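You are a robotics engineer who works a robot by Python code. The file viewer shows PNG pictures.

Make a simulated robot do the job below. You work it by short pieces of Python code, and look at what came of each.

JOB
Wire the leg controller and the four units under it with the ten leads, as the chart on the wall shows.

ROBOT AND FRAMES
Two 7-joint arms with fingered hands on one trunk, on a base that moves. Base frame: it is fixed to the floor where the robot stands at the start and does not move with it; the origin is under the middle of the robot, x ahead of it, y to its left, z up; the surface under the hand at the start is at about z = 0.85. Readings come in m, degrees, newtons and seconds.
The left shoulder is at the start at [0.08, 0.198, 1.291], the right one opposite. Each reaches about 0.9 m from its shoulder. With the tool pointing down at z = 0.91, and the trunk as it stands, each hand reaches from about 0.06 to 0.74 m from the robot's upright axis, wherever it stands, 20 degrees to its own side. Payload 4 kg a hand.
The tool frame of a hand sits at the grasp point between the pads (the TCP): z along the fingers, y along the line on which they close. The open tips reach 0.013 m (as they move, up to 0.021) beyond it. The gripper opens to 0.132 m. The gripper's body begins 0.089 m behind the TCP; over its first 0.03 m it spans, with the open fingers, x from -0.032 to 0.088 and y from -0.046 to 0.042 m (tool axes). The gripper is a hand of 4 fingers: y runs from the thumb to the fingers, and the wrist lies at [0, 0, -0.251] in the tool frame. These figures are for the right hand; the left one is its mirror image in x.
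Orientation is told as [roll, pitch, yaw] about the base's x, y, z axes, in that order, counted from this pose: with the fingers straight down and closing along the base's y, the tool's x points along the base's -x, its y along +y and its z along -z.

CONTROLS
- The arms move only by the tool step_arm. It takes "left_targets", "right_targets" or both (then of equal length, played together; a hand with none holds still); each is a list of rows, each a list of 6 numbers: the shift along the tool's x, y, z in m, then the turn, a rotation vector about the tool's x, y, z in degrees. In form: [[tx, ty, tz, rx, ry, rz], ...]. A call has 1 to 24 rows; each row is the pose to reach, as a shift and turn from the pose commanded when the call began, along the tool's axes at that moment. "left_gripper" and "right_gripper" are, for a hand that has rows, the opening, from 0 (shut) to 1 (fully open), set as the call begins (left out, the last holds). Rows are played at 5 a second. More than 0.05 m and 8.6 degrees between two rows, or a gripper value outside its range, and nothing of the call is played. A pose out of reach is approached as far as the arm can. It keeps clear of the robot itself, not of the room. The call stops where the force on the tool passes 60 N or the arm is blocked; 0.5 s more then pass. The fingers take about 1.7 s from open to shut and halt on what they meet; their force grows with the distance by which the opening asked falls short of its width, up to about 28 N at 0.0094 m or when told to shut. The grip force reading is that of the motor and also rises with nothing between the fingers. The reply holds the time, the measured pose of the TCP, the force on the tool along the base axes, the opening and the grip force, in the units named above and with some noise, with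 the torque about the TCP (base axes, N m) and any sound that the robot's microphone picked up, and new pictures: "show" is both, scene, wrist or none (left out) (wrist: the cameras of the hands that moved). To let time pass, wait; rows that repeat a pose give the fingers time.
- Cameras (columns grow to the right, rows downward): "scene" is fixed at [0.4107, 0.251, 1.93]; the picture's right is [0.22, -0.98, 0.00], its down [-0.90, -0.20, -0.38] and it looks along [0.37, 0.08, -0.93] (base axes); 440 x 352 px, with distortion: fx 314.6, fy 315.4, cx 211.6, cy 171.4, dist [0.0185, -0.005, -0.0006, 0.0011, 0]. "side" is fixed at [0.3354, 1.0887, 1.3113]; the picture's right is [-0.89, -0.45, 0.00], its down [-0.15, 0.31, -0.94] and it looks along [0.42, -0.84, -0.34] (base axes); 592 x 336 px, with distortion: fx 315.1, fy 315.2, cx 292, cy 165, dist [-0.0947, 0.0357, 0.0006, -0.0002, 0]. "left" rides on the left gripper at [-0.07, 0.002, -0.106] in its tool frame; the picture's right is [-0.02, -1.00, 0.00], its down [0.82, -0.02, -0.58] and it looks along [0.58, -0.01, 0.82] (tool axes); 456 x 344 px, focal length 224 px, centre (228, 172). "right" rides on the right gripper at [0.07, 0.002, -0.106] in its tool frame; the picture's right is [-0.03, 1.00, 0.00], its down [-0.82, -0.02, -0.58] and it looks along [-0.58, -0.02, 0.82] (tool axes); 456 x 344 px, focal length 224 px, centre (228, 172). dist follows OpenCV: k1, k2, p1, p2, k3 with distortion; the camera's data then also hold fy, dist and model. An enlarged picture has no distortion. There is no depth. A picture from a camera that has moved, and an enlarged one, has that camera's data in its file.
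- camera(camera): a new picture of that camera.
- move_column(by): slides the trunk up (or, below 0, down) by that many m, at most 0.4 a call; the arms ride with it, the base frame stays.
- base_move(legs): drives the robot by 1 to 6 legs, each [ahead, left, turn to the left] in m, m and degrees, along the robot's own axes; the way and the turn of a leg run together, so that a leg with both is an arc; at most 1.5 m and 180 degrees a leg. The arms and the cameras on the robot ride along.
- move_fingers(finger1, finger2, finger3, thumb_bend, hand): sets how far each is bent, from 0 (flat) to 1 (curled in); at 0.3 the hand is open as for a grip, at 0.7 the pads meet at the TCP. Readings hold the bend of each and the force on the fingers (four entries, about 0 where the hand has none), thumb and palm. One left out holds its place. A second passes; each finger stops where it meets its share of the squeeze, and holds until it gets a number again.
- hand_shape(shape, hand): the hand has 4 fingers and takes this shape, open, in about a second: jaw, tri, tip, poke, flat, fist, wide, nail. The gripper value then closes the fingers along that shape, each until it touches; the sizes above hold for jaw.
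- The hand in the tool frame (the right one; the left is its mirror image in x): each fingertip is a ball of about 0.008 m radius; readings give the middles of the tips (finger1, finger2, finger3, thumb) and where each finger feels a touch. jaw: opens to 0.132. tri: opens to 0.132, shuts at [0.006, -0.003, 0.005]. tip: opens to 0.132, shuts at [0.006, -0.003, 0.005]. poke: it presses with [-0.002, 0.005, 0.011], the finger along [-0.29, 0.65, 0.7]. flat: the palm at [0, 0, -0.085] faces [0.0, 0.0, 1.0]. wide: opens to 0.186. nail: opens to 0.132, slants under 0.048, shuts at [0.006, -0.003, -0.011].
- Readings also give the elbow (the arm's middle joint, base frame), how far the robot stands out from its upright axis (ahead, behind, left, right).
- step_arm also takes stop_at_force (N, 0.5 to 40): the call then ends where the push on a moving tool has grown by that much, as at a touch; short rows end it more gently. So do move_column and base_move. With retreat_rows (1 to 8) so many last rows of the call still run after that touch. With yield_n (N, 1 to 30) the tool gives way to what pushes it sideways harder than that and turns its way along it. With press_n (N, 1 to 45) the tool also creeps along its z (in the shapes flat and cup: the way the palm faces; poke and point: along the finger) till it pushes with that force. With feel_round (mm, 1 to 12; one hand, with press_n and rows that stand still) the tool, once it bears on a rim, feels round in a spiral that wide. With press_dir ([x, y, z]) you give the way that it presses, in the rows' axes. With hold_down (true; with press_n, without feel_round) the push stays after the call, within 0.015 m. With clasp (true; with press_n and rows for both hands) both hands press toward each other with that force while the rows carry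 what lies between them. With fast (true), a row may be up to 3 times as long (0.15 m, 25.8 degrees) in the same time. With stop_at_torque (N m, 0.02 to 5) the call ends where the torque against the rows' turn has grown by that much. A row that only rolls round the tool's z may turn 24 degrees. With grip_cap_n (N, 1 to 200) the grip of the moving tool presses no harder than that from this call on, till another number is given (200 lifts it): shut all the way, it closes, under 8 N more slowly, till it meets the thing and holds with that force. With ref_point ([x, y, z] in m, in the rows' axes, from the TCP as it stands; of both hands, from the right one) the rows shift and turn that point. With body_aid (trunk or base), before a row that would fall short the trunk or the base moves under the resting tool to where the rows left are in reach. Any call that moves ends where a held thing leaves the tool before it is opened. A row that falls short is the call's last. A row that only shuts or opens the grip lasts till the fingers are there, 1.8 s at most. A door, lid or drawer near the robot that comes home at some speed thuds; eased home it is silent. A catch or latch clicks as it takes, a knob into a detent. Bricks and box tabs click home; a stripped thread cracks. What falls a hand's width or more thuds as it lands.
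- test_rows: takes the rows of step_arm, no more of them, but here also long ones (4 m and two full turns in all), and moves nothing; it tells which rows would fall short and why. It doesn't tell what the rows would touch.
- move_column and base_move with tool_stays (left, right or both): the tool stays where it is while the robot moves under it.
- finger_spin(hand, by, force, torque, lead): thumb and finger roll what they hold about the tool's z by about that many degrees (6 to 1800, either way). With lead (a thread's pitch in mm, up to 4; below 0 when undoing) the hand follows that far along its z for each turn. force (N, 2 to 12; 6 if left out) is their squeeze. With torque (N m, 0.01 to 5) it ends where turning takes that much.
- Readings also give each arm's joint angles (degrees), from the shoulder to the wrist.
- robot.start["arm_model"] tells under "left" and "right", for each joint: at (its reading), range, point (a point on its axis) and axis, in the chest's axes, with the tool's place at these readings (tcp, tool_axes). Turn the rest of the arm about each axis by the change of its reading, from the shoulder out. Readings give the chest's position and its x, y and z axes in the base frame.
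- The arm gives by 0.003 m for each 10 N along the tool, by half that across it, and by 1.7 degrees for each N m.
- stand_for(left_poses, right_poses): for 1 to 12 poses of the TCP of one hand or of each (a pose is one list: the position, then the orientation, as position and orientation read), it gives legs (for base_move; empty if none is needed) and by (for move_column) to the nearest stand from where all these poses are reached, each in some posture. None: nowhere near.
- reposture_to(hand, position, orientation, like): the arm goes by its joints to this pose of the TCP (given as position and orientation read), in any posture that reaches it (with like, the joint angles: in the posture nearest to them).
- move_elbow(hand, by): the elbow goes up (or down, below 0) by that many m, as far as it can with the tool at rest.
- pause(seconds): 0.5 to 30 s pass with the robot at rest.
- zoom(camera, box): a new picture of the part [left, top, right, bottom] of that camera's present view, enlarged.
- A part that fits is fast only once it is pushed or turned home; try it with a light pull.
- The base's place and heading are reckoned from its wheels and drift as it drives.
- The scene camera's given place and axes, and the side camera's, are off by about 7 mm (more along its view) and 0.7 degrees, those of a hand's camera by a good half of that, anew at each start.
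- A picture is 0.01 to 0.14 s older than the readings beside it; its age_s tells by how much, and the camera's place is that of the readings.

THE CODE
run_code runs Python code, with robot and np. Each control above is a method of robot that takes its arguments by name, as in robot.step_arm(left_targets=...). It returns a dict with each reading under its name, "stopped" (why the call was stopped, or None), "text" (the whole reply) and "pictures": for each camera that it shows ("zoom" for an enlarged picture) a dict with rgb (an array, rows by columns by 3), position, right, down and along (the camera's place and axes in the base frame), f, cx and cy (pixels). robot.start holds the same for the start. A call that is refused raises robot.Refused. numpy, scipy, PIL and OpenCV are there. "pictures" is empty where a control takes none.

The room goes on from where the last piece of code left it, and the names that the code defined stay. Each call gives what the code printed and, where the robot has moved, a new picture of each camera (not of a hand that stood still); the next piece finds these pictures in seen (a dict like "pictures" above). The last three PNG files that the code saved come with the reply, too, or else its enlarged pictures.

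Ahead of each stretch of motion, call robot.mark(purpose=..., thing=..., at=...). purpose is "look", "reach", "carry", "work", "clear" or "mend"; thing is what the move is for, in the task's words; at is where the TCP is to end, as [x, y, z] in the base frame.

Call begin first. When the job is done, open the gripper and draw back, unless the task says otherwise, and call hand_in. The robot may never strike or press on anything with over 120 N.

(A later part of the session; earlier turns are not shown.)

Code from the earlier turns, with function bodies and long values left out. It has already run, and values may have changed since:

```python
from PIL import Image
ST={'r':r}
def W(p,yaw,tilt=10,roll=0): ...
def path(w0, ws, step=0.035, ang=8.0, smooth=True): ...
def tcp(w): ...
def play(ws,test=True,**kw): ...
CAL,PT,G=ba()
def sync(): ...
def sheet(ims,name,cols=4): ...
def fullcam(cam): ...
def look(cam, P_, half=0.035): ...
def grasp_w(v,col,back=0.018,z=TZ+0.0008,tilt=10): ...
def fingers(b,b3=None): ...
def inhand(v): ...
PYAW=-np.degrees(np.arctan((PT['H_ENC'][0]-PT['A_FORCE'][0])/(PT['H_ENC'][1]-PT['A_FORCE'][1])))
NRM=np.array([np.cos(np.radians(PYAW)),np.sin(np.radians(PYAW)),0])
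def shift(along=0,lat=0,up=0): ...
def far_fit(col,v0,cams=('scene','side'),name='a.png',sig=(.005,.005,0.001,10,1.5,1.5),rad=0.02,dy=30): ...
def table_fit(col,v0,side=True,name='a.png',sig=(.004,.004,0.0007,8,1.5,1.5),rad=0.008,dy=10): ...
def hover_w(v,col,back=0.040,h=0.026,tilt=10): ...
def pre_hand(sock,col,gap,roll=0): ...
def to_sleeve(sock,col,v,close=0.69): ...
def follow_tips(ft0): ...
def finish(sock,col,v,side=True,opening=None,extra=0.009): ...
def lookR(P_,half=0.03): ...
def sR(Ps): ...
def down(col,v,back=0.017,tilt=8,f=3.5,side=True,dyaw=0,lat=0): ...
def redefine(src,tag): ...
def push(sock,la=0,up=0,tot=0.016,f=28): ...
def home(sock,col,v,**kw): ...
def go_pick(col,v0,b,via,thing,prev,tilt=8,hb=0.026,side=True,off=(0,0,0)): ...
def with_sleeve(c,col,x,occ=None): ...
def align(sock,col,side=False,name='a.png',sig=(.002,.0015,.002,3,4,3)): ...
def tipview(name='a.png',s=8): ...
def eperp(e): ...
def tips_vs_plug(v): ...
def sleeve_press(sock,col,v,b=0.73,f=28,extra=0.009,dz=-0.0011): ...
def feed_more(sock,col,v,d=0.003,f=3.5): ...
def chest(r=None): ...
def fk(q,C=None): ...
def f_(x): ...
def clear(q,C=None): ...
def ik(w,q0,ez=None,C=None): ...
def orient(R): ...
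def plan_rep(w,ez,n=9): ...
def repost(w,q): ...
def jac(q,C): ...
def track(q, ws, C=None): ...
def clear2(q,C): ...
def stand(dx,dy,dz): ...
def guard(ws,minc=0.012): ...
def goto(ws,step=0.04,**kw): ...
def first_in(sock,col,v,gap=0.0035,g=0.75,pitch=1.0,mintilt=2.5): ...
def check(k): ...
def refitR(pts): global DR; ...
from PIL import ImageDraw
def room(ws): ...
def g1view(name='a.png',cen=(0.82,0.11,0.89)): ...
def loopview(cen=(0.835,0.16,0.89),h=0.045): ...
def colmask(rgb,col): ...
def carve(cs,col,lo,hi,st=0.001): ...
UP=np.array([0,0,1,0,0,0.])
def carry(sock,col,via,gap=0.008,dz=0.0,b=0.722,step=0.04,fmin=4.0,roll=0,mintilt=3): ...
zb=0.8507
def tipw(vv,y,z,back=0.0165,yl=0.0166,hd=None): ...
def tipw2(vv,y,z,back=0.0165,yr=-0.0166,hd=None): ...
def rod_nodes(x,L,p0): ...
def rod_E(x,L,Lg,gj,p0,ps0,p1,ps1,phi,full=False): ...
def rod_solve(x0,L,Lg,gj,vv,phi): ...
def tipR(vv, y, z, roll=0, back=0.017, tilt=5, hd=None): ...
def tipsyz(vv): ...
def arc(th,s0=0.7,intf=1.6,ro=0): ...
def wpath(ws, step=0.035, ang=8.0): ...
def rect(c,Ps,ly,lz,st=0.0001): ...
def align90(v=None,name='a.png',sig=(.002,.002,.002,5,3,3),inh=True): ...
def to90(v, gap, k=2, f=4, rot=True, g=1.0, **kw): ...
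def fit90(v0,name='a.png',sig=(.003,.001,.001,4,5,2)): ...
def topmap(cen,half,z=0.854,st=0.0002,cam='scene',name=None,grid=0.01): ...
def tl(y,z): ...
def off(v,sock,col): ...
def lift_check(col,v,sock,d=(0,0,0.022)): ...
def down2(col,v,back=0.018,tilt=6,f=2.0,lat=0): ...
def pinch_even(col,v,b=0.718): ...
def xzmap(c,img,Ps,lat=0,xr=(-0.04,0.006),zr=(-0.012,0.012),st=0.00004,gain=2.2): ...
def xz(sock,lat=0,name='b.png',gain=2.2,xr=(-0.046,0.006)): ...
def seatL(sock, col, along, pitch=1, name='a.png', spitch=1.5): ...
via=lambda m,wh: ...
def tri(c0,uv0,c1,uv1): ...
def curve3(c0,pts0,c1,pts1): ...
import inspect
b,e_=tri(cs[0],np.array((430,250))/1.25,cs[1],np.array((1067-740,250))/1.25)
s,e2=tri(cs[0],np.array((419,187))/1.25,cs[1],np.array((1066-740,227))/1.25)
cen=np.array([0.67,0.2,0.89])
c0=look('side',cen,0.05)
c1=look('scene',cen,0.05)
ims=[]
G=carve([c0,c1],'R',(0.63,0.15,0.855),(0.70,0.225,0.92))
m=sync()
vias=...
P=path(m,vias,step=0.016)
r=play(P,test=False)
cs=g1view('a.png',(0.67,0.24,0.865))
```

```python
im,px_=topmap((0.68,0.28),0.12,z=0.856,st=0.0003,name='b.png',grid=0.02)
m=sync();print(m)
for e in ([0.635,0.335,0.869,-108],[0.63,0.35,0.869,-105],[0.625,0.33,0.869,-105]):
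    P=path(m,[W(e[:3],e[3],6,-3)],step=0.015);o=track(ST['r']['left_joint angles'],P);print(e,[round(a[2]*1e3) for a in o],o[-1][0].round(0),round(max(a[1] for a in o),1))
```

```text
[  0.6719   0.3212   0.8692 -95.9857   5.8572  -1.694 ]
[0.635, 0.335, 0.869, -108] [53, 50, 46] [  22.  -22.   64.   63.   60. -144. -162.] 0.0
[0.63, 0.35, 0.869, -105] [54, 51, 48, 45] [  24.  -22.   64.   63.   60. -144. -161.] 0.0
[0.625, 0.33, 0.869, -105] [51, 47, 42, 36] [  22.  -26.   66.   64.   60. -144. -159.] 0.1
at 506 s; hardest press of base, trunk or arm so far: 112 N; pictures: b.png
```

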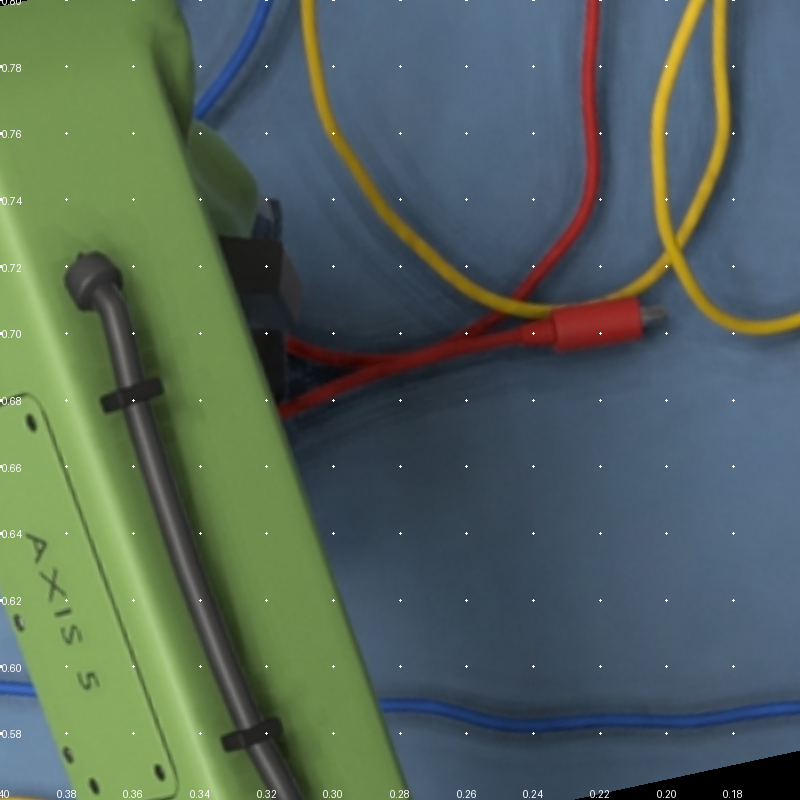

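```python
m=sync();we=W([0.627,0.322,0.869],-98,6,-2)
robot.mark(purpose='mend',thing='fallen red lead: lay its plug on the free bench',at=tcp(we))
r=goto([W([0.65,0.325,0.878],-98,6,-2),we],step=0.012);print(r['left_contact_force'],r['left_bend'],r['left_joint angles'],clear2(np.array(r['left_joint angles']),chest()))
im,px_=topmap((0.68,0.28),0.12,z=0.856,st=0.0003,name='b.png',grid=0.02)
```

```text
column room min 31 mm at row 4/4, end q [  21.  -28.   67.   66.   60. -142. -153.] max err 0.2
[-0.4, -0.2, -0.9] [0.73, 0.7, 0.7, 0.91] [21.2, -28.6, 67.5, 66.1, 59.5, -141.6, -152.9] 0.029124485257056364
at 508 s; hardest press of base, trunk or arm so far: 112 N; pictures: scene, left, side, b.png
```

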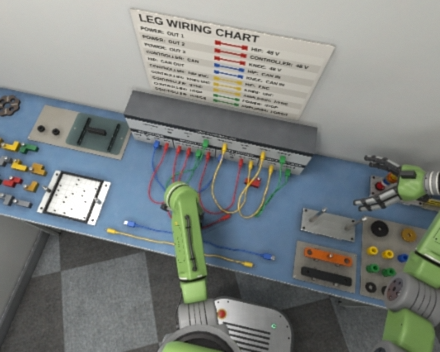

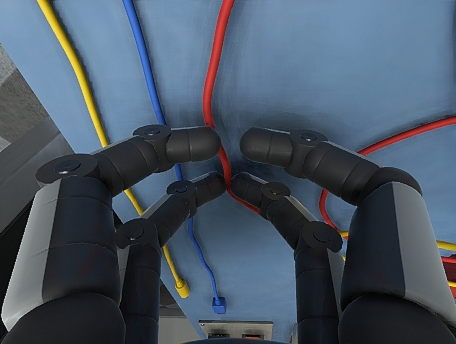

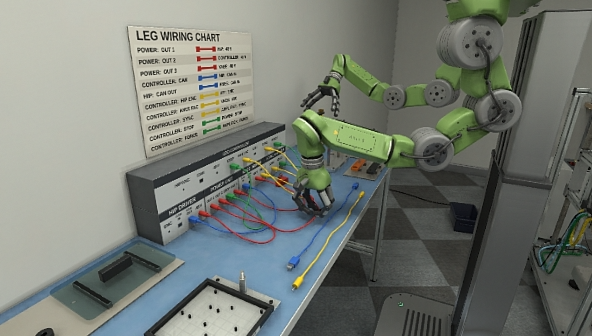

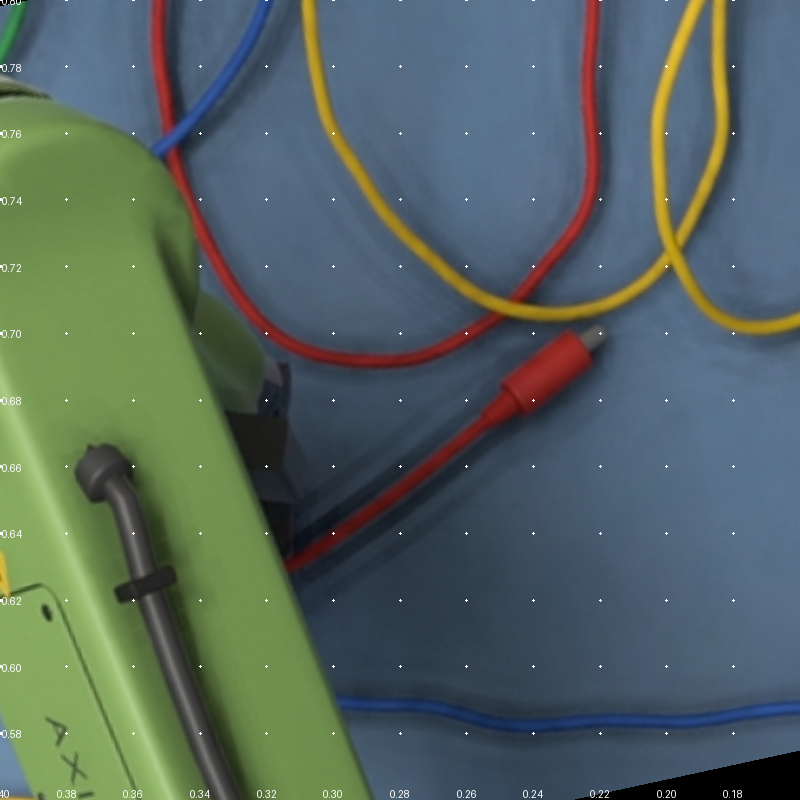

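```python
m=sync();we=W([0.624,0.378,0.867],-80,6,-2)
robot.mark(purpose='mend',thing='fallen red lead: lay its plug on the free bench',at=tcp(we))
r=goto([we],step=0.014);print(r['left_contact_force'],r['left_bend'],r['left_joint angles'],clear2(np.array(r['left_joint angles']),chest()))
im,px_=topmap((0.68,0.30),0.12,z=0.856,st=0.0003,name='b.png',grid=0.02)
```

```text
column room min 31 mm at row 1/5, end q [  31.  -25.   67.   63.   58. -139. -147.] max err 0.2
[-0.8, -0.4, -0.3] [0.73, 0.7, 0.7, 0.91] [31.1, -26.1, 67.6, 62.9, 58.5, -139.2, -146.7] 0.038176919081075504
at 509 s; hardest press of base, trunk or arm so far: 112 N; pictures: scene, left, side, b.png
```

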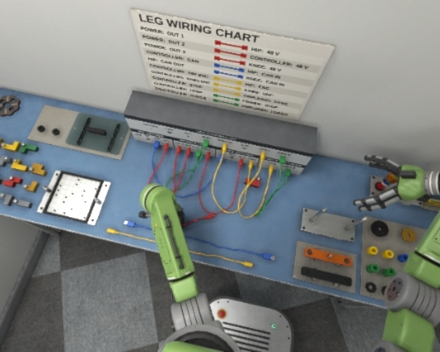

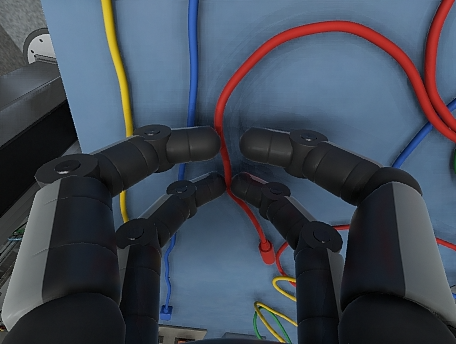

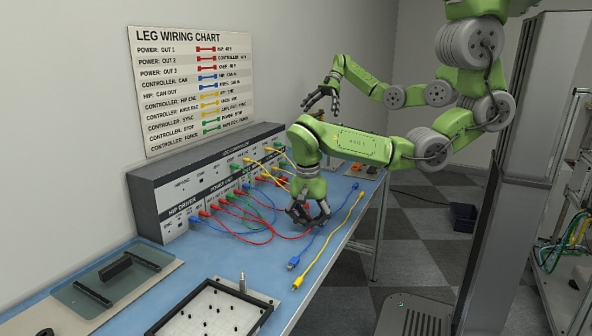

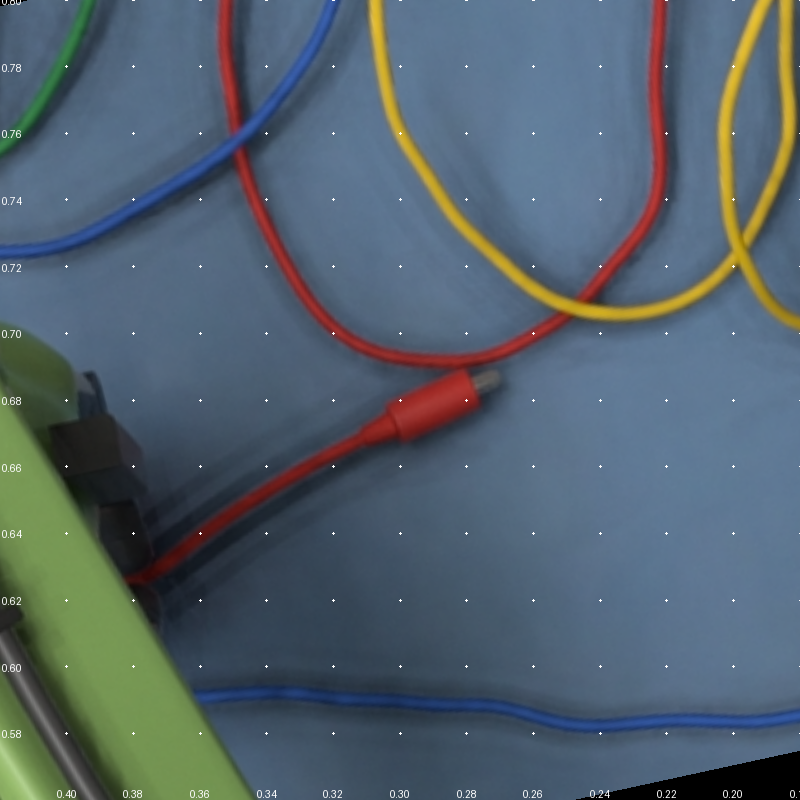

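```python
m=sync();we=W([0.622,0.428,0.866],-85,6,-2)
robot.mark(purpose='mend',thing='fallen red lead: lay its plug on the free bench',at=tcp(we))
r=goto([we],step=0.014);print(r['left_contact_force'],r['left_bend'],r['left_joint angles'],clear2(np.array(r['left_joint angles']),chest()))
im,px_=topmap((0.68,0.36),0.12,z=0.856,st=0.0003,name='b.png',grid=0.02)
```

```text
column room min 46 mm at row 1/4, end q [  37.  -17.   62.   59.   58. -140. -157.] max err 0.2
[0.4, -0.7, 0.0] [0.73, 0.7, 0.7, 0.91] [37.3, -17.9, 63.4, 58.9, 58.9, -140.2, -157.3] 0.05348159629769882
at 511 s; hardest press of base, trunk or arm so far: 112 N; pictures: scene, left, side, b.png
```

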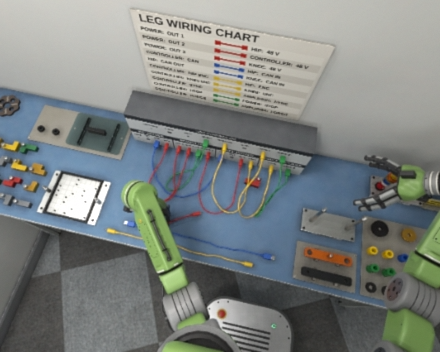

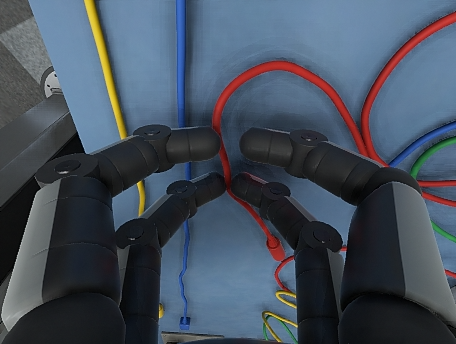

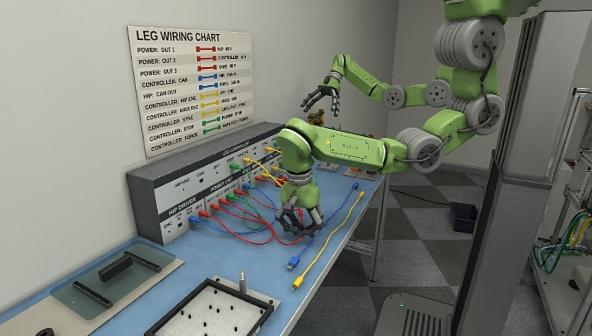

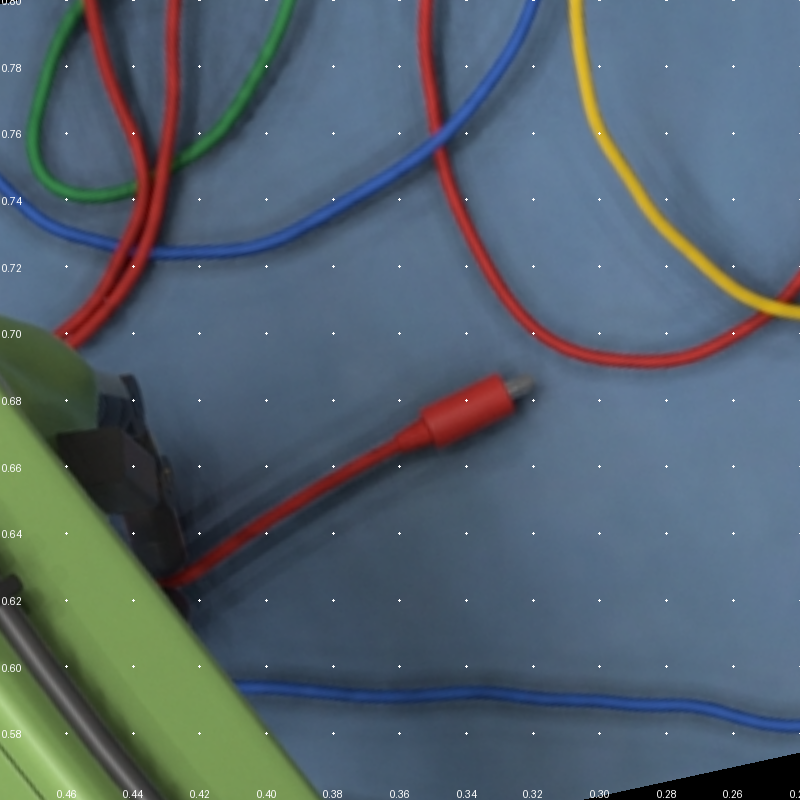

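```python
robot.mark(purpose='clear',thing='cord of the red lead',at=tcp(sync()+UP*0.02))
r=fingers(0.66);print(r['left_fingertips'][1:3])
im,px_=topmap((0.68,0.36),0.12,z=0.856,st=0.0003,name='b.png',grid=0.02)
c=fullcam('left');Image.fromarray(c['rgb']).resize((912,688)).save('a.png')
```

```text
[[0.0176, 0.0151, 0.0048], [0.0176, -0.0159, 0.0053]]
at 512 s; hardest press of base, trunk or arm so far: 112 N; pictures: scene, side, b.png, a.png
```

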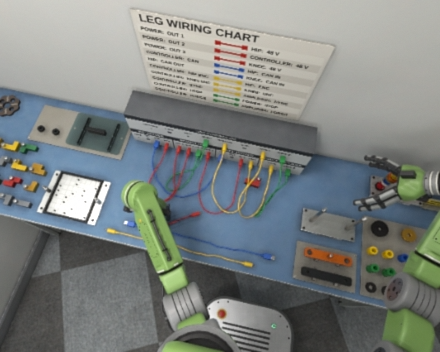

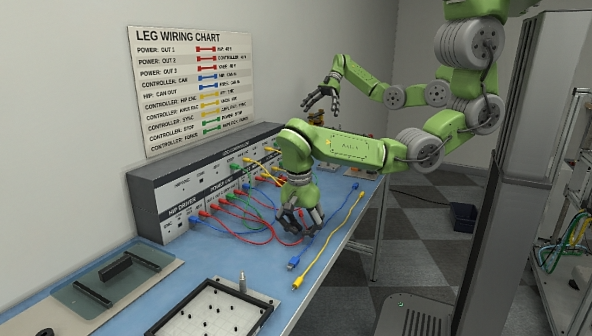

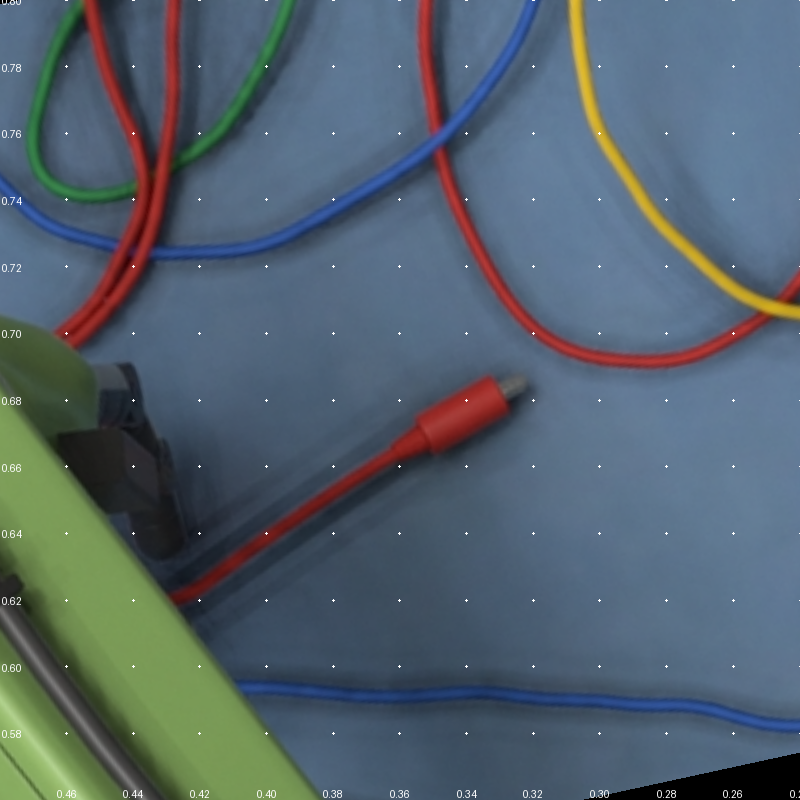

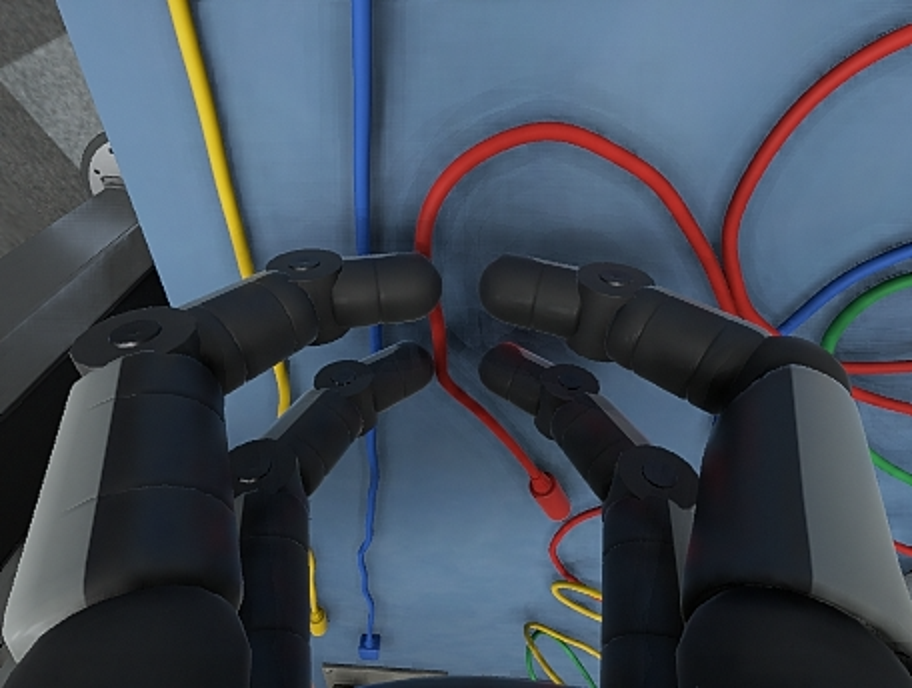

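```python
v0=far_fit('R',np.r_[0.681,0.330,zb+0.00625,-60,0,0],rad=0.006,dy=8,name='b.png')
m=sync();wh=hover_w(v0,'R',back=0.026,h=0.028,tilt=6)
robot.mark(purpose='reach',thing='red lead plug for CONTROLLER 48 V',at=tcp(grasp_w(v0,'R',tilt=6)))
r=goto([m+[-0.004,0,0.004,0,0,0],m+[-0.002,-0.003,0.03,3,0,1],wh+UP*0.005,wh],step=0.02);print(r['left_contact_force'],clear2(np.array(r['left_joint angles']),chest()))
v=table_fit('R',v0,rad=0.008,dy=10);print(v,inhand(v))
```

```text
plug [  0.6818   0.3298   0.8574 -59.1504  -1.4782  -0.0776] edges [98, 103] res 0.11 q 0.43
column room min 33 mm at row 6/6, end q [  25.  -27.   72.   60.   55. -133. -124.] max err 0.0
[-0.8, 1.0, 0.5] 0.03077620207603254
plug [  0.6738   0.3218   0.8574 -49.1504  -1.4782  -0.0776] edges [0, 0] res 9 offs [0. 0.]
[  0.6738   0.3218   0.8574 -49.1504  -1.4782  -0.0776] (array([ 0.0272, -0.0108, -0.0287]), np.float64(10.036185244934302))
at 514 s; hardest press of base, trunk or arm so far: 112 N; pictures: scene, left, side, b.png, a.png
```

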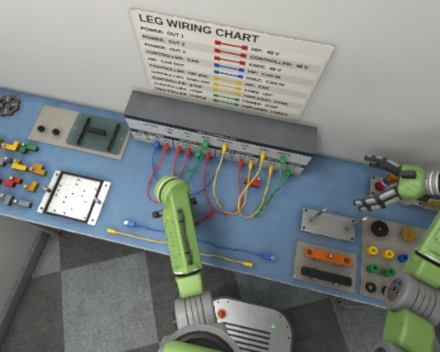

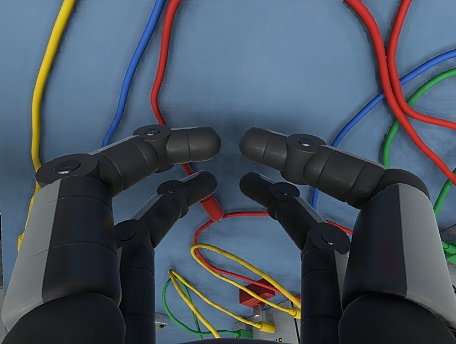

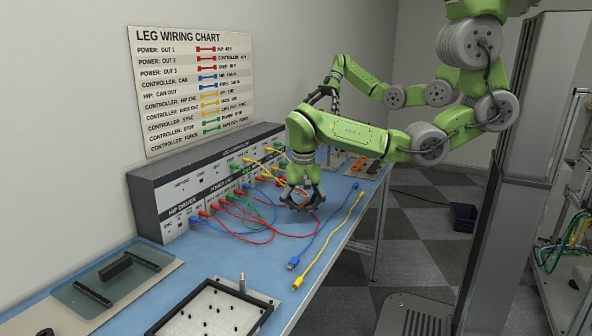

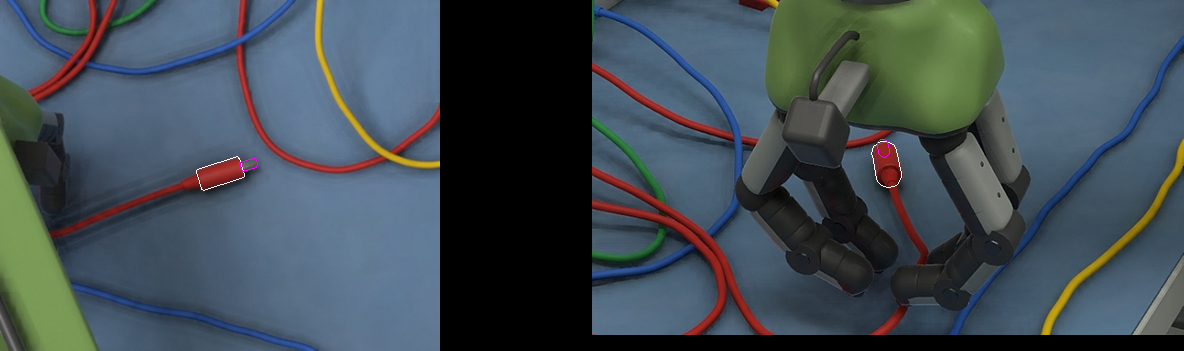

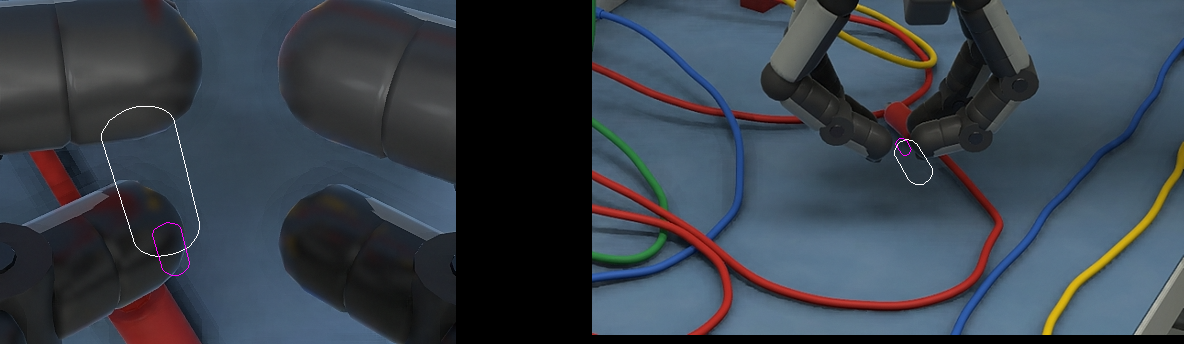

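```python
cen=np.array([0.68,0.295,0.857]);cl=look('left',cen,0.05);cs_=look('side',cen,0.05);cr=lookR(cen,0.05);cc=look('scene',cen,0.06)
sheet([Image.fromarray(c['rgb']) for c in (cl,cs_,cr,cc)],'a.png',2)
im,px_=topmap((0.68,0.30),0.08,z=0.856,st=0.0002,name='b.png',grid=0.01)
```

```text
at 514 s; hardest press of base, trunk or arm so far: 112 N; pictures: a.png, b.png
```

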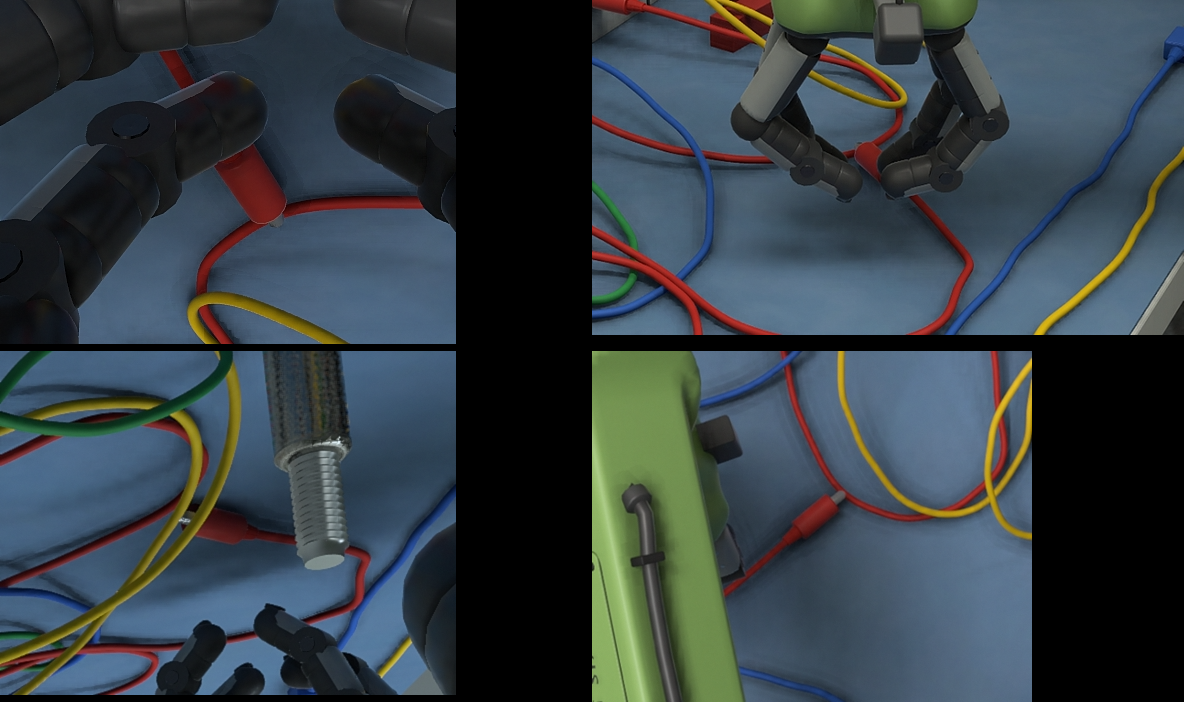

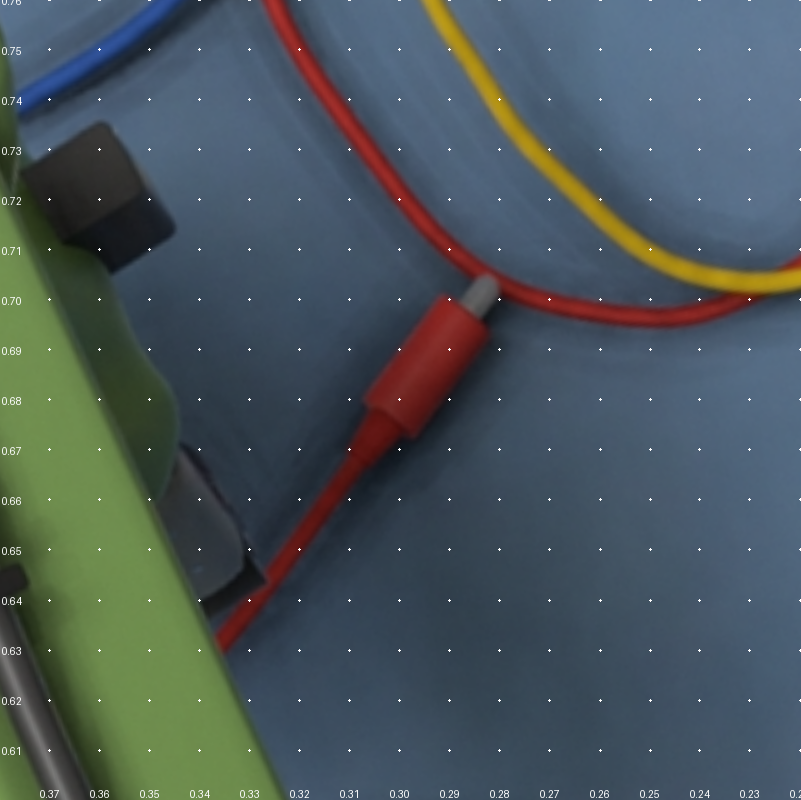

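```python
v0=far_fit('R',np.r_[0.696,0.287,zb+0.00625,-37,0,0],rad=0.003,dy=5,name='b.png',cams=('scene',)) if 'cams' in inspect.signature(far_fit).parameters else None
m=sync();wh=hover_w(v0,'R',back=0.024,h=0.024,tilt=6)
robot.mark(purpose='reach',thing='red lead plug for CONTROLLER 48 V',at=tcp(grasp_w(v0,'R',tilt=6)))
r=goto([wh],step=0.02);print(r['left_contact_force'],clear2(np.array(r['left_joint angles']),chest()))
v=table_fit('R',v0,rad=0.005,dy=6);print(v,inhand(v))
```

```text
plug [  0.6967   0.2869   0.857  -36.846   -0.1039   0.0042] edges [100] res 0.05 q 0.44
column room min 11 mm at row 3/3, end q [  16.  -35.   77.   62.   49. -126.  -97.] max err 0.0
Traceback (most recent call last):
  File "code317", line 4, in <module>
    r=goto([wh],step=0.02);print(r['left_contact_force'],clear2(np.array(r['left_joint angles']),chest()))
  File "code182", line 7, in goto
    P=path(CUR['w'],ws,step=step,ang=8.3);guard(P);return play(P,**kw)
                                          ~~~~~^^^
  File "code182", line 5, in guard
    if c[k]<minc: raise RuntimeError('too near the column')
                  ^^^^^^^^^^^^^^^^^^^^^^^^^^^^^^^^^^^^^^^^^
RuntimeError: too near the column
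at 514 s; hardest press of base, trunk or arm so far: 112 N; pictures: b.png
```

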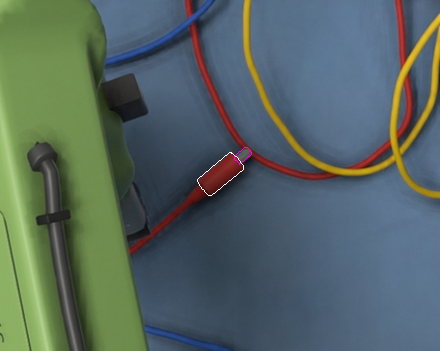

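```python
C=chest();m=sync();q=np.array(ST['r']['left_joint angles'])
def nullwalk(q,w,C,dq3):
    q=track(q,[w],C)[0][0];n=int(abs(dq3)/1.0)
    for _ in range(n):
        Jm,_,_=jac(q,C);nv=np.linalg.svd(Jm)[2][-1];q=q+nv/nv[2]*np.sign(dq3);q=track(q,[w],C)[0][0]
    return q
wg=grasp_w(v0,'R',tilt=6);wt=W(PT['C_48']-NRM*0.036,PYAW,6)
P=path(m,[wh],step=0.02)+path(wh,[wg],step=0.02)+path(wg,[wg+[0.008,0,0.022,0,0,0],W([0.76,0.34,0.93],-15,6),W([0.79,0.42,0.975],0,6),wt],step=0.035)
for d in (0,-10,-20,-30,-40,10,20):
    q1=nullwalk(q,m,C,d);o=track(q1,P,C);print(d,q1.round(0),'elbow',fk(q1,C)[0][3][0].round(3),round(clear2(q1,C)*1e3),[round(a[2]*1e3) for a in o],o[-1][0].round(0),round(max(a[1] for a in o),1))
```

```text
0 [  24.  -27.   73.   59.   55. -133. -123.] elbow [0.372 0.261 1.092] 33 [26, 18, 11, 14, 17, 23, 36, 51, 68, 84, 103, 129, 157, 184] [  20.   27.   54.   22.   43. -120.  -69.] 0.1
-10 [  24.  -22.   63.   68.   60. -140. -118.] elbow [0.375 0.263 1.073] 46 [38, 31, 24, 27, 29, 35, 47, 62, 77, 92, 109, 134, 161, 186] [  20.   28.   48.   30.   46. -125.  -67.] 0.1
-20 [  24.  -17.   53.   76.   65. -146. -113.] elbow [0.379 0.265 1.056] 59 [52, 45, 38, 41, 44, 49, 60, 74, 87, 101, 117, 141, 166, 190] [  20.   29.   40.   38.   49. -129.  -64.] 0.0
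-30 [  24.  -12.   43.   84.   71. -153. -107.] elbow [0.383 0.266 1.042] 74 [67, 60, 53, 57, 60, 65, 75, 87, 100, 112, 127, 149, 174, 197] [  20.   32.   32.   47.   52. -133.  -61.] 0.0
-40 [  24.   -7.   33.   91.   77. -160. -101.] elbow [0.387 0.268 1.03 ] 89 [83, 76, 70, 74, 78, 82, 91, 102, 113, 125, 139, 160, 184, 206] [  20.   36.   22.   55.   55. -138.  -58.] 0.0
10 [  24.  -31.   83.   50.   51. -126. -128.] elbow [0.37  0.26  1.113] 22 [16, 7, 4, 6, 8, 13, 27, 43, 62, 80, 100, 127, 157, 185] [  20.   27.   58.   15.   41. -116.  -72.] 0.1
20 [  24.  -34.   93.   39.   47. -120. -133.] elbow [0.369 0.26  1.136] 14 [9, 0, -2, 1, 3, 8, 22, 40, 59, 78, 99, 128, 157, 186] [  20.   28.   61.   10.   40. -114.  -73.] 0.2
at 514 s; hardest press of base, trunk or arm so far: 112 N; pictures: none, as the robot has not moved
```

```python
robot.mark(purpose='reach',thing='red lead plug for CONTROLLER 48 V',at=tcp(grasp_w(v0,'R',tilt=6)))
r=robot.move_elbow(hand='left',by=-0.035);ST['r']=r;print(r['left_joint angles'],r['left_elbow'],r['stopped'],clear2(np.array(r['left_joint angles']),chest()))
m=sync();print(m)
r=goto([wh],step=0.02);print(r['left_contact_force'],clear2(np.array(r['left_joint angles']),chest()))
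v=table_fit('R',v0,rad=0.005,dy=6);print(v,inhand(v))
```

```text
[24.7, -26.5, 71.4, 62.3, 57.0, -135.7, -121.6] [0.3676, 0.2637, 1.0842] None 0.03338732218048185
[  0.6692   0.3511   0.8863 -59.2374   5.8767  -0.1721]
column room min 14 mm at row 3/3, end q [  16.  -34.   75.   65.   51. -128.  -96.] max err 0.0
[0.1, 0.2, -0.4] 0.013045201528800251
plug [  0.6968   0.2871   0.8575 -36.9764   0.2238  -0.1369] edges [88, 82] res 0.2 offs [2.2 1.4]
[  0.6968   0.2871   0.8575 -36.9764   0.2238  -0.1369] (array([ 0.0224, -0.0013, -0.0258]), np.float64(-0.5781546014417529))
at 515 s; hardest press of base, trunk or arm so far: 112 N; pictures: scene, left, side, a.png
```

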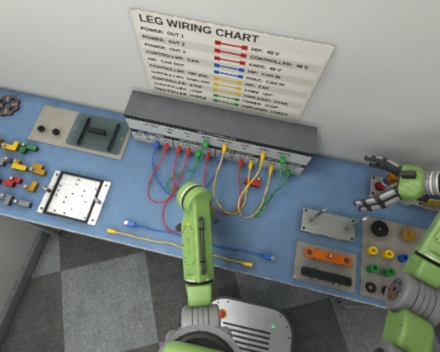

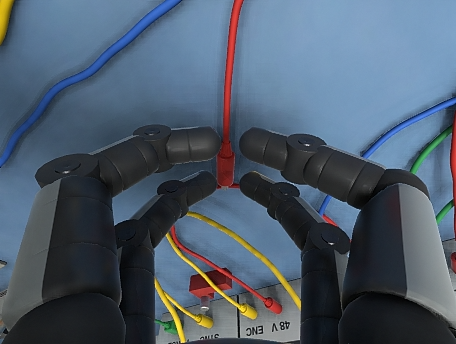

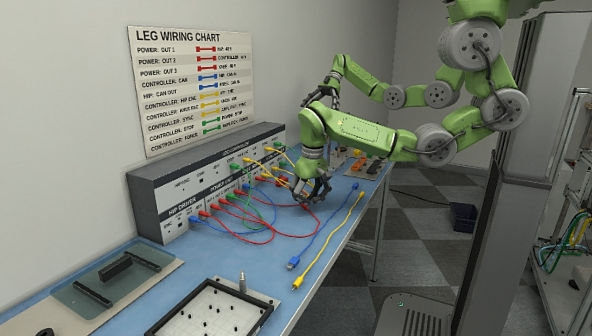

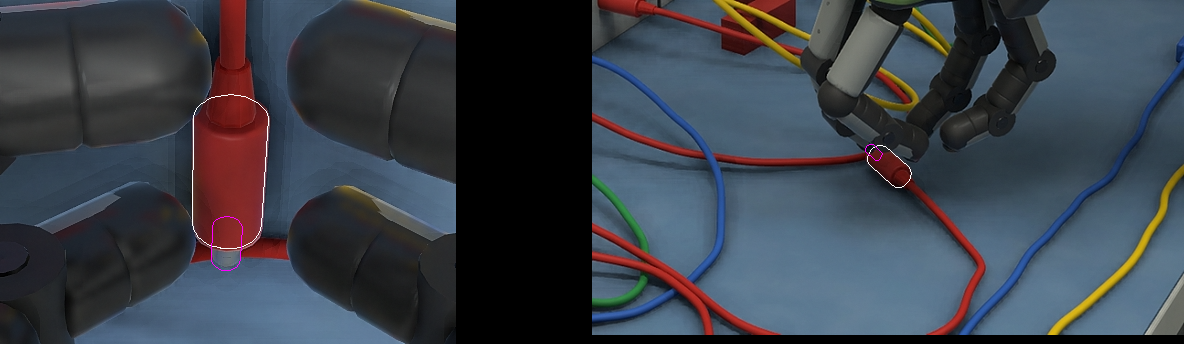

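```python
v=down2('R',v,0.0175);print(v,inhand(v),clear2(np.array(ST['r']['left_joint angles']),chest()),ST['r']['left_fingertips'][1:3])
```

```text
column room min 17 mm at row 1/5, end q [  15.  -31.   70.   64.   48. -123.  -99.] max err 0.0
STOPPED stopped in row 5 (left hand): the force on the tool changed by as much as was asked; the commanded pose now lies on the row's line, as far along as the tool got
down at [  0.6827   0.2972   0.8594 -37.0058   5.9093   0.0645] [1.2, 0.3, 3.2] [0.1, 1.2, 0.7, 0.1, 0.0, 0.0] [None, [0.0136, 0.0138, 0.0151], [0.0146, -0.0128, 0.0146], None]
plug [  0.6959   0.2879   0.8575 -36.5365   1.1535  -0.1471] edges [66, 12] res 0.19 offs [-0.2 -0.5]
right tip back 16.6 y -15.3 z 8.0
left tip back 16.0 y 13.2 z 8.1
[  0.6959   0.2879   0.8575 -36.5365   1.1535  -0.1471] (array([ 0.0161,  0.0006, -0.0018]), np.float64(0.46926280664411024)) 0.017824909746722038 [[0.0176, 0.0148, 0.0056], [0.018, -0.0137, 0.0056]]
at 518 s; hardest press of base, trunk or arm so far: 112 N; pictures: scene, left, side, a.png
```

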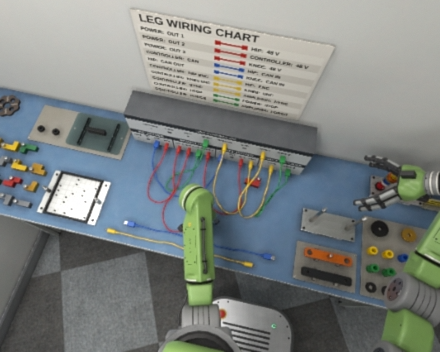

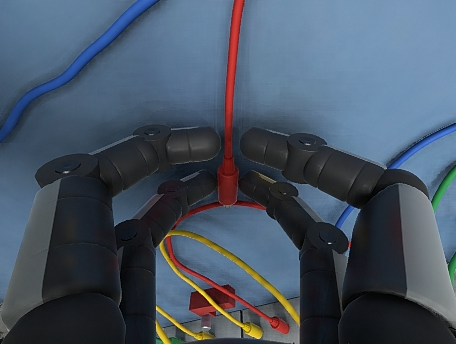

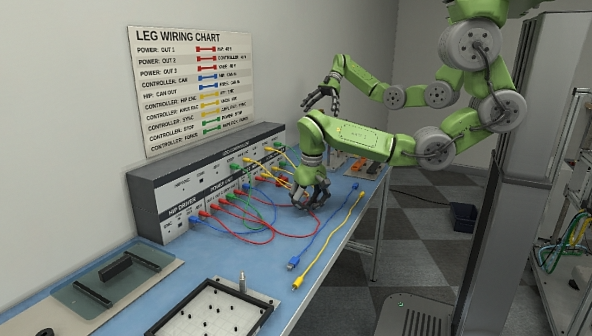

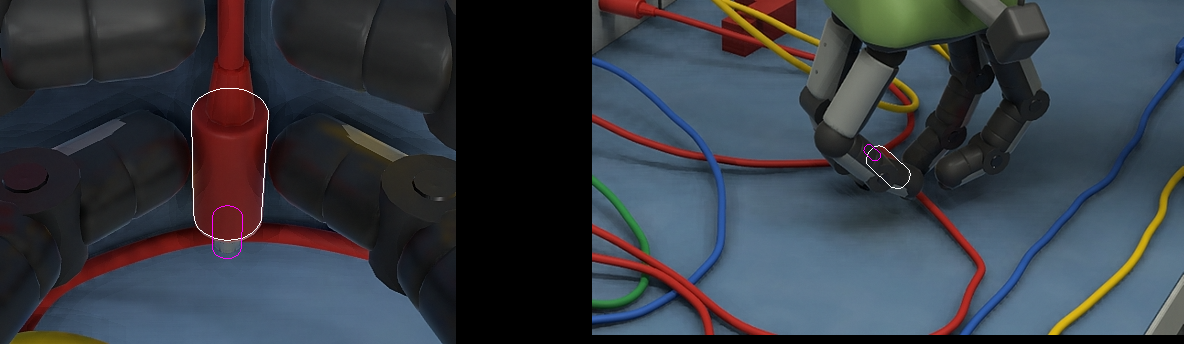

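```python
v,ok=pinch_even('R',v,0.722);print(ok,ST['r']['left_bend']);tipsyz(v)
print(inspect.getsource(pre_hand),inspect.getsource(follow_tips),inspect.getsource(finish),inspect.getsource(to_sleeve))
```

```text
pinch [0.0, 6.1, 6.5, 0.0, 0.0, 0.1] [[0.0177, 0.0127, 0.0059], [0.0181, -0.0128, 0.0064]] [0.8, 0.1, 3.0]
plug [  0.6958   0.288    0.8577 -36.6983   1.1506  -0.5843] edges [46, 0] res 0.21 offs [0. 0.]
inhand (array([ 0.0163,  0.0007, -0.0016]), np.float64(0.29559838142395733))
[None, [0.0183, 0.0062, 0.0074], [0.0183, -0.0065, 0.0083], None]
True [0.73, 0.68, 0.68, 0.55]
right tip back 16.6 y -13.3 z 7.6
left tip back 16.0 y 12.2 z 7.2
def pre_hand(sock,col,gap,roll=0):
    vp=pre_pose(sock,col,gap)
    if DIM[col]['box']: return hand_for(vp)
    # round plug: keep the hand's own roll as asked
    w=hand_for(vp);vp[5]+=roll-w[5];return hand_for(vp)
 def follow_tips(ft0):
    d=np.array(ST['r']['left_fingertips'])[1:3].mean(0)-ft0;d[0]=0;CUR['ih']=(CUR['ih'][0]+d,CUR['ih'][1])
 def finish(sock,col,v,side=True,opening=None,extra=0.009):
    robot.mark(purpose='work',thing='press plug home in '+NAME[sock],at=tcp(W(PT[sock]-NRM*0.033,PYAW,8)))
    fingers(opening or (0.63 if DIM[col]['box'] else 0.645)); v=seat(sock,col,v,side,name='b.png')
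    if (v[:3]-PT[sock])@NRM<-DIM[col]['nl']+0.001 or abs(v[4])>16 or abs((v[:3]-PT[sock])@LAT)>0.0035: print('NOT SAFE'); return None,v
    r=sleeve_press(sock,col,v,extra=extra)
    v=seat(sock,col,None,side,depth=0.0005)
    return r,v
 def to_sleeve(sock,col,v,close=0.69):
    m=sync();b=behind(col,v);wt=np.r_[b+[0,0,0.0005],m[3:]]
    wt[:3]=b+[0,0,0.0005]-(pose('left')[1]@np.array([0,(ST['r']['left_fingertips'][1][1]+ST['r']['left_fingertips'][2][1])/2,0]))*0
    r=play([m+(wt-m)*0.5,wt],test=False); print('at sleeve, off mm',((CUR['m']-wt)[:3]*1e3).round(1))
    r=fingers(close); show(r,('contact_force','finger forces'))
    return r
at 519 s; hardest press of base, trunk or arm so far: 112 N; pictures: scene, side, b.png
```

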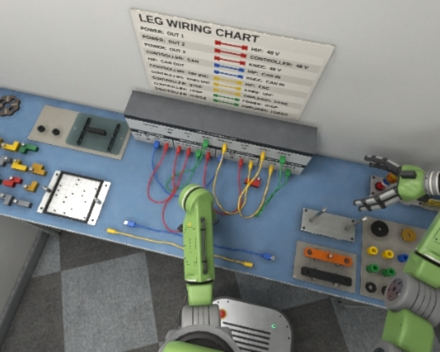

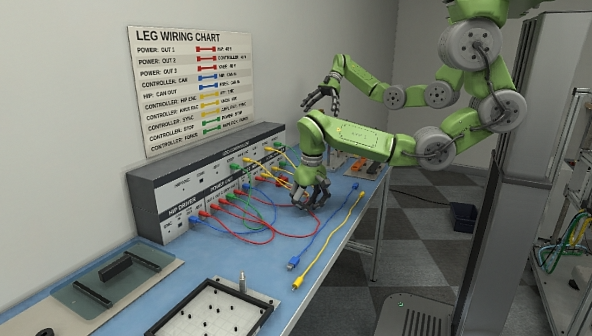

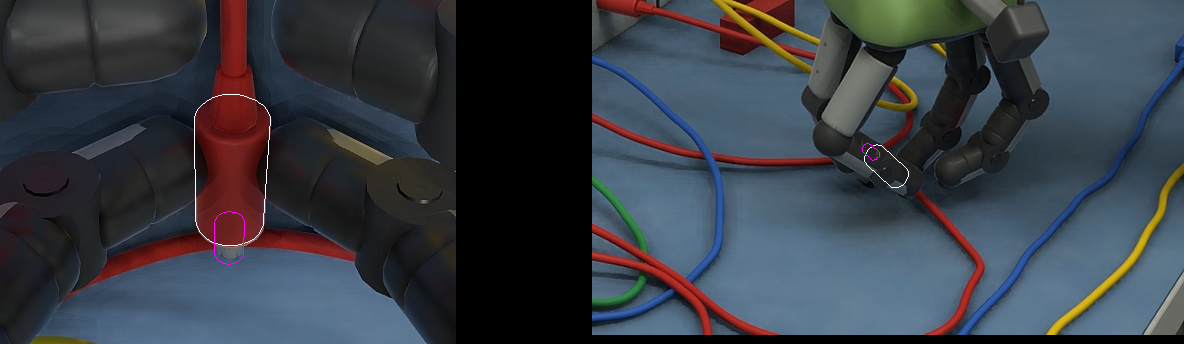

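```python
r=lift_check('R',v,'C_48',d=(0.016,0.010,0.024))
if min(r['left_finger forces'][1:3])>3:
    v=carry('C_48','R',lambda wt:[W([0.745,0.345,0.925],-22,6),W([0.785,0.41,0.972],-2,6),wt+shift(-0.035,0,0.002)],gap=0.008,step=0.033,fmin=0)
    print(ST['r']['left_joint angles'])
```

```text
column room min 20 mm at row 1/2, end q [  16.  -28.   73.   60.   50. -128.  -97.] max err 0.1
lifted [0.4, 0.6, -1.0] [5.4, 5.2] [[0.0177, 0.0127, 0.0059], [0.0181, -0.0128, 0.0064]] [None, [0.018, 0.0055, 0.0068], [0.018, -0.0059, 0.0077], None]
column room min 40 mm at row 1/8, end q [  20.   28.   53.   23.   44. -122.  -69.] max err 0.1
arrived [-0.5, 0.1, -0.4] [0.1, 5.2, 4.8, 0.0, 0.1, 0.0] [[0.0177, 0.0127, 0.0059], [0.0181, -0.0128, 0.0064]] [None, [0.0183, 0.0063, 0.0065], [0.018, -0.0061, 0.0083], None] [ 0.8743  0.4201  0.9729 -1.1946  5.8978  0.    ]
selfloc [-0.98, ('sock', np.float64(-0.79))] area 1.11 e mm [ 0.4  0.9 -1.1]
sleeve 0.8 mm -> pitch 2.4
angles [-0.4  2.4 -0.7] moved in hand [ 1.4  0.2 -1.6] [ 0.7  2.  -0. ] [56, 29] 0.36 offs [ 0.3  1.4  0.  -0. ] [0.04 0.06]
TIP from socket mm: along -6.6 lateral -0.3 up 1.1
[19.8, 26.5, 54.5, 23.5, 44.7, -122.1, -69.0]
at 522 s; hardest press of base, trunk or arm so far: 112 N; pictures: scene, left, side, a.png
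```

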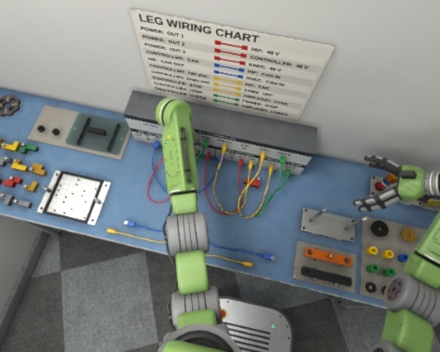

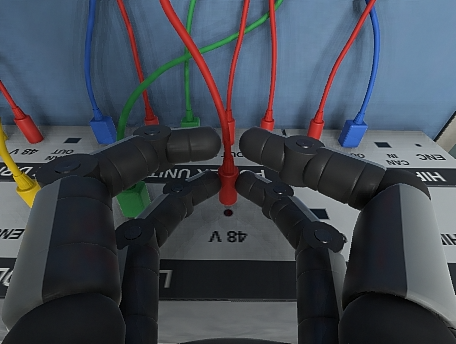

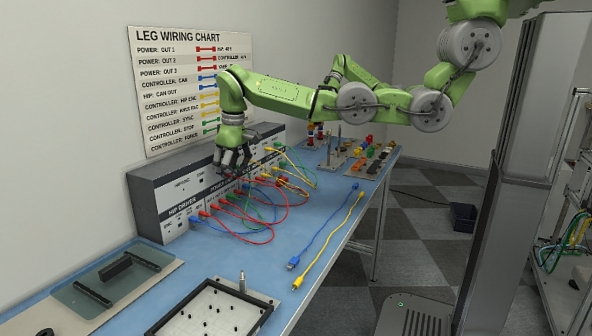

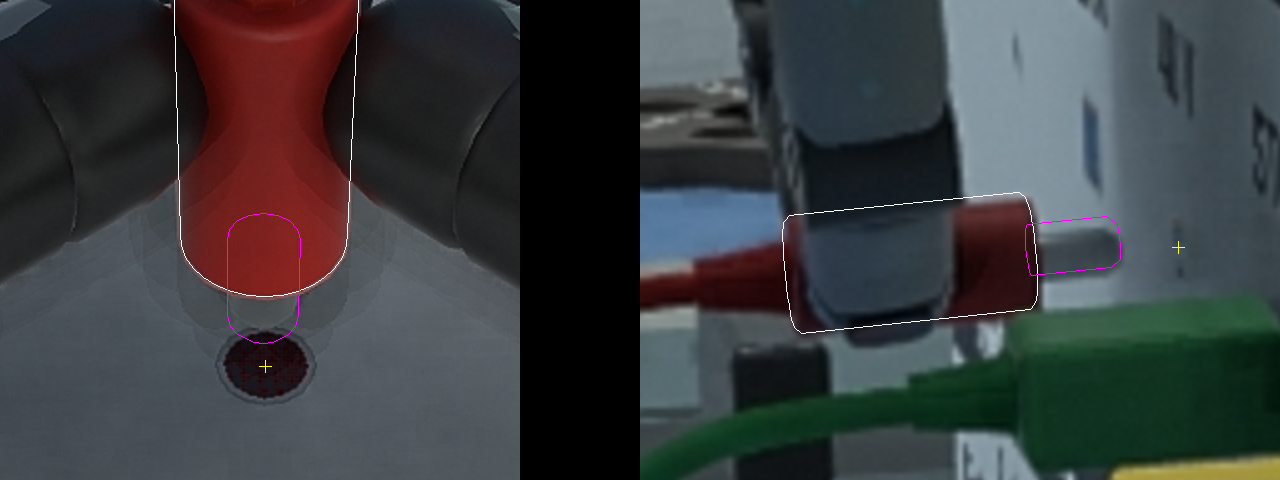

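```python
xz('C_48',lat=0,gain=2.2,xr=(-0.056,0.006))
```

```text
at 522 s; hardest press of base, trunk or arm so far: 112 N; pictures: b.png
```

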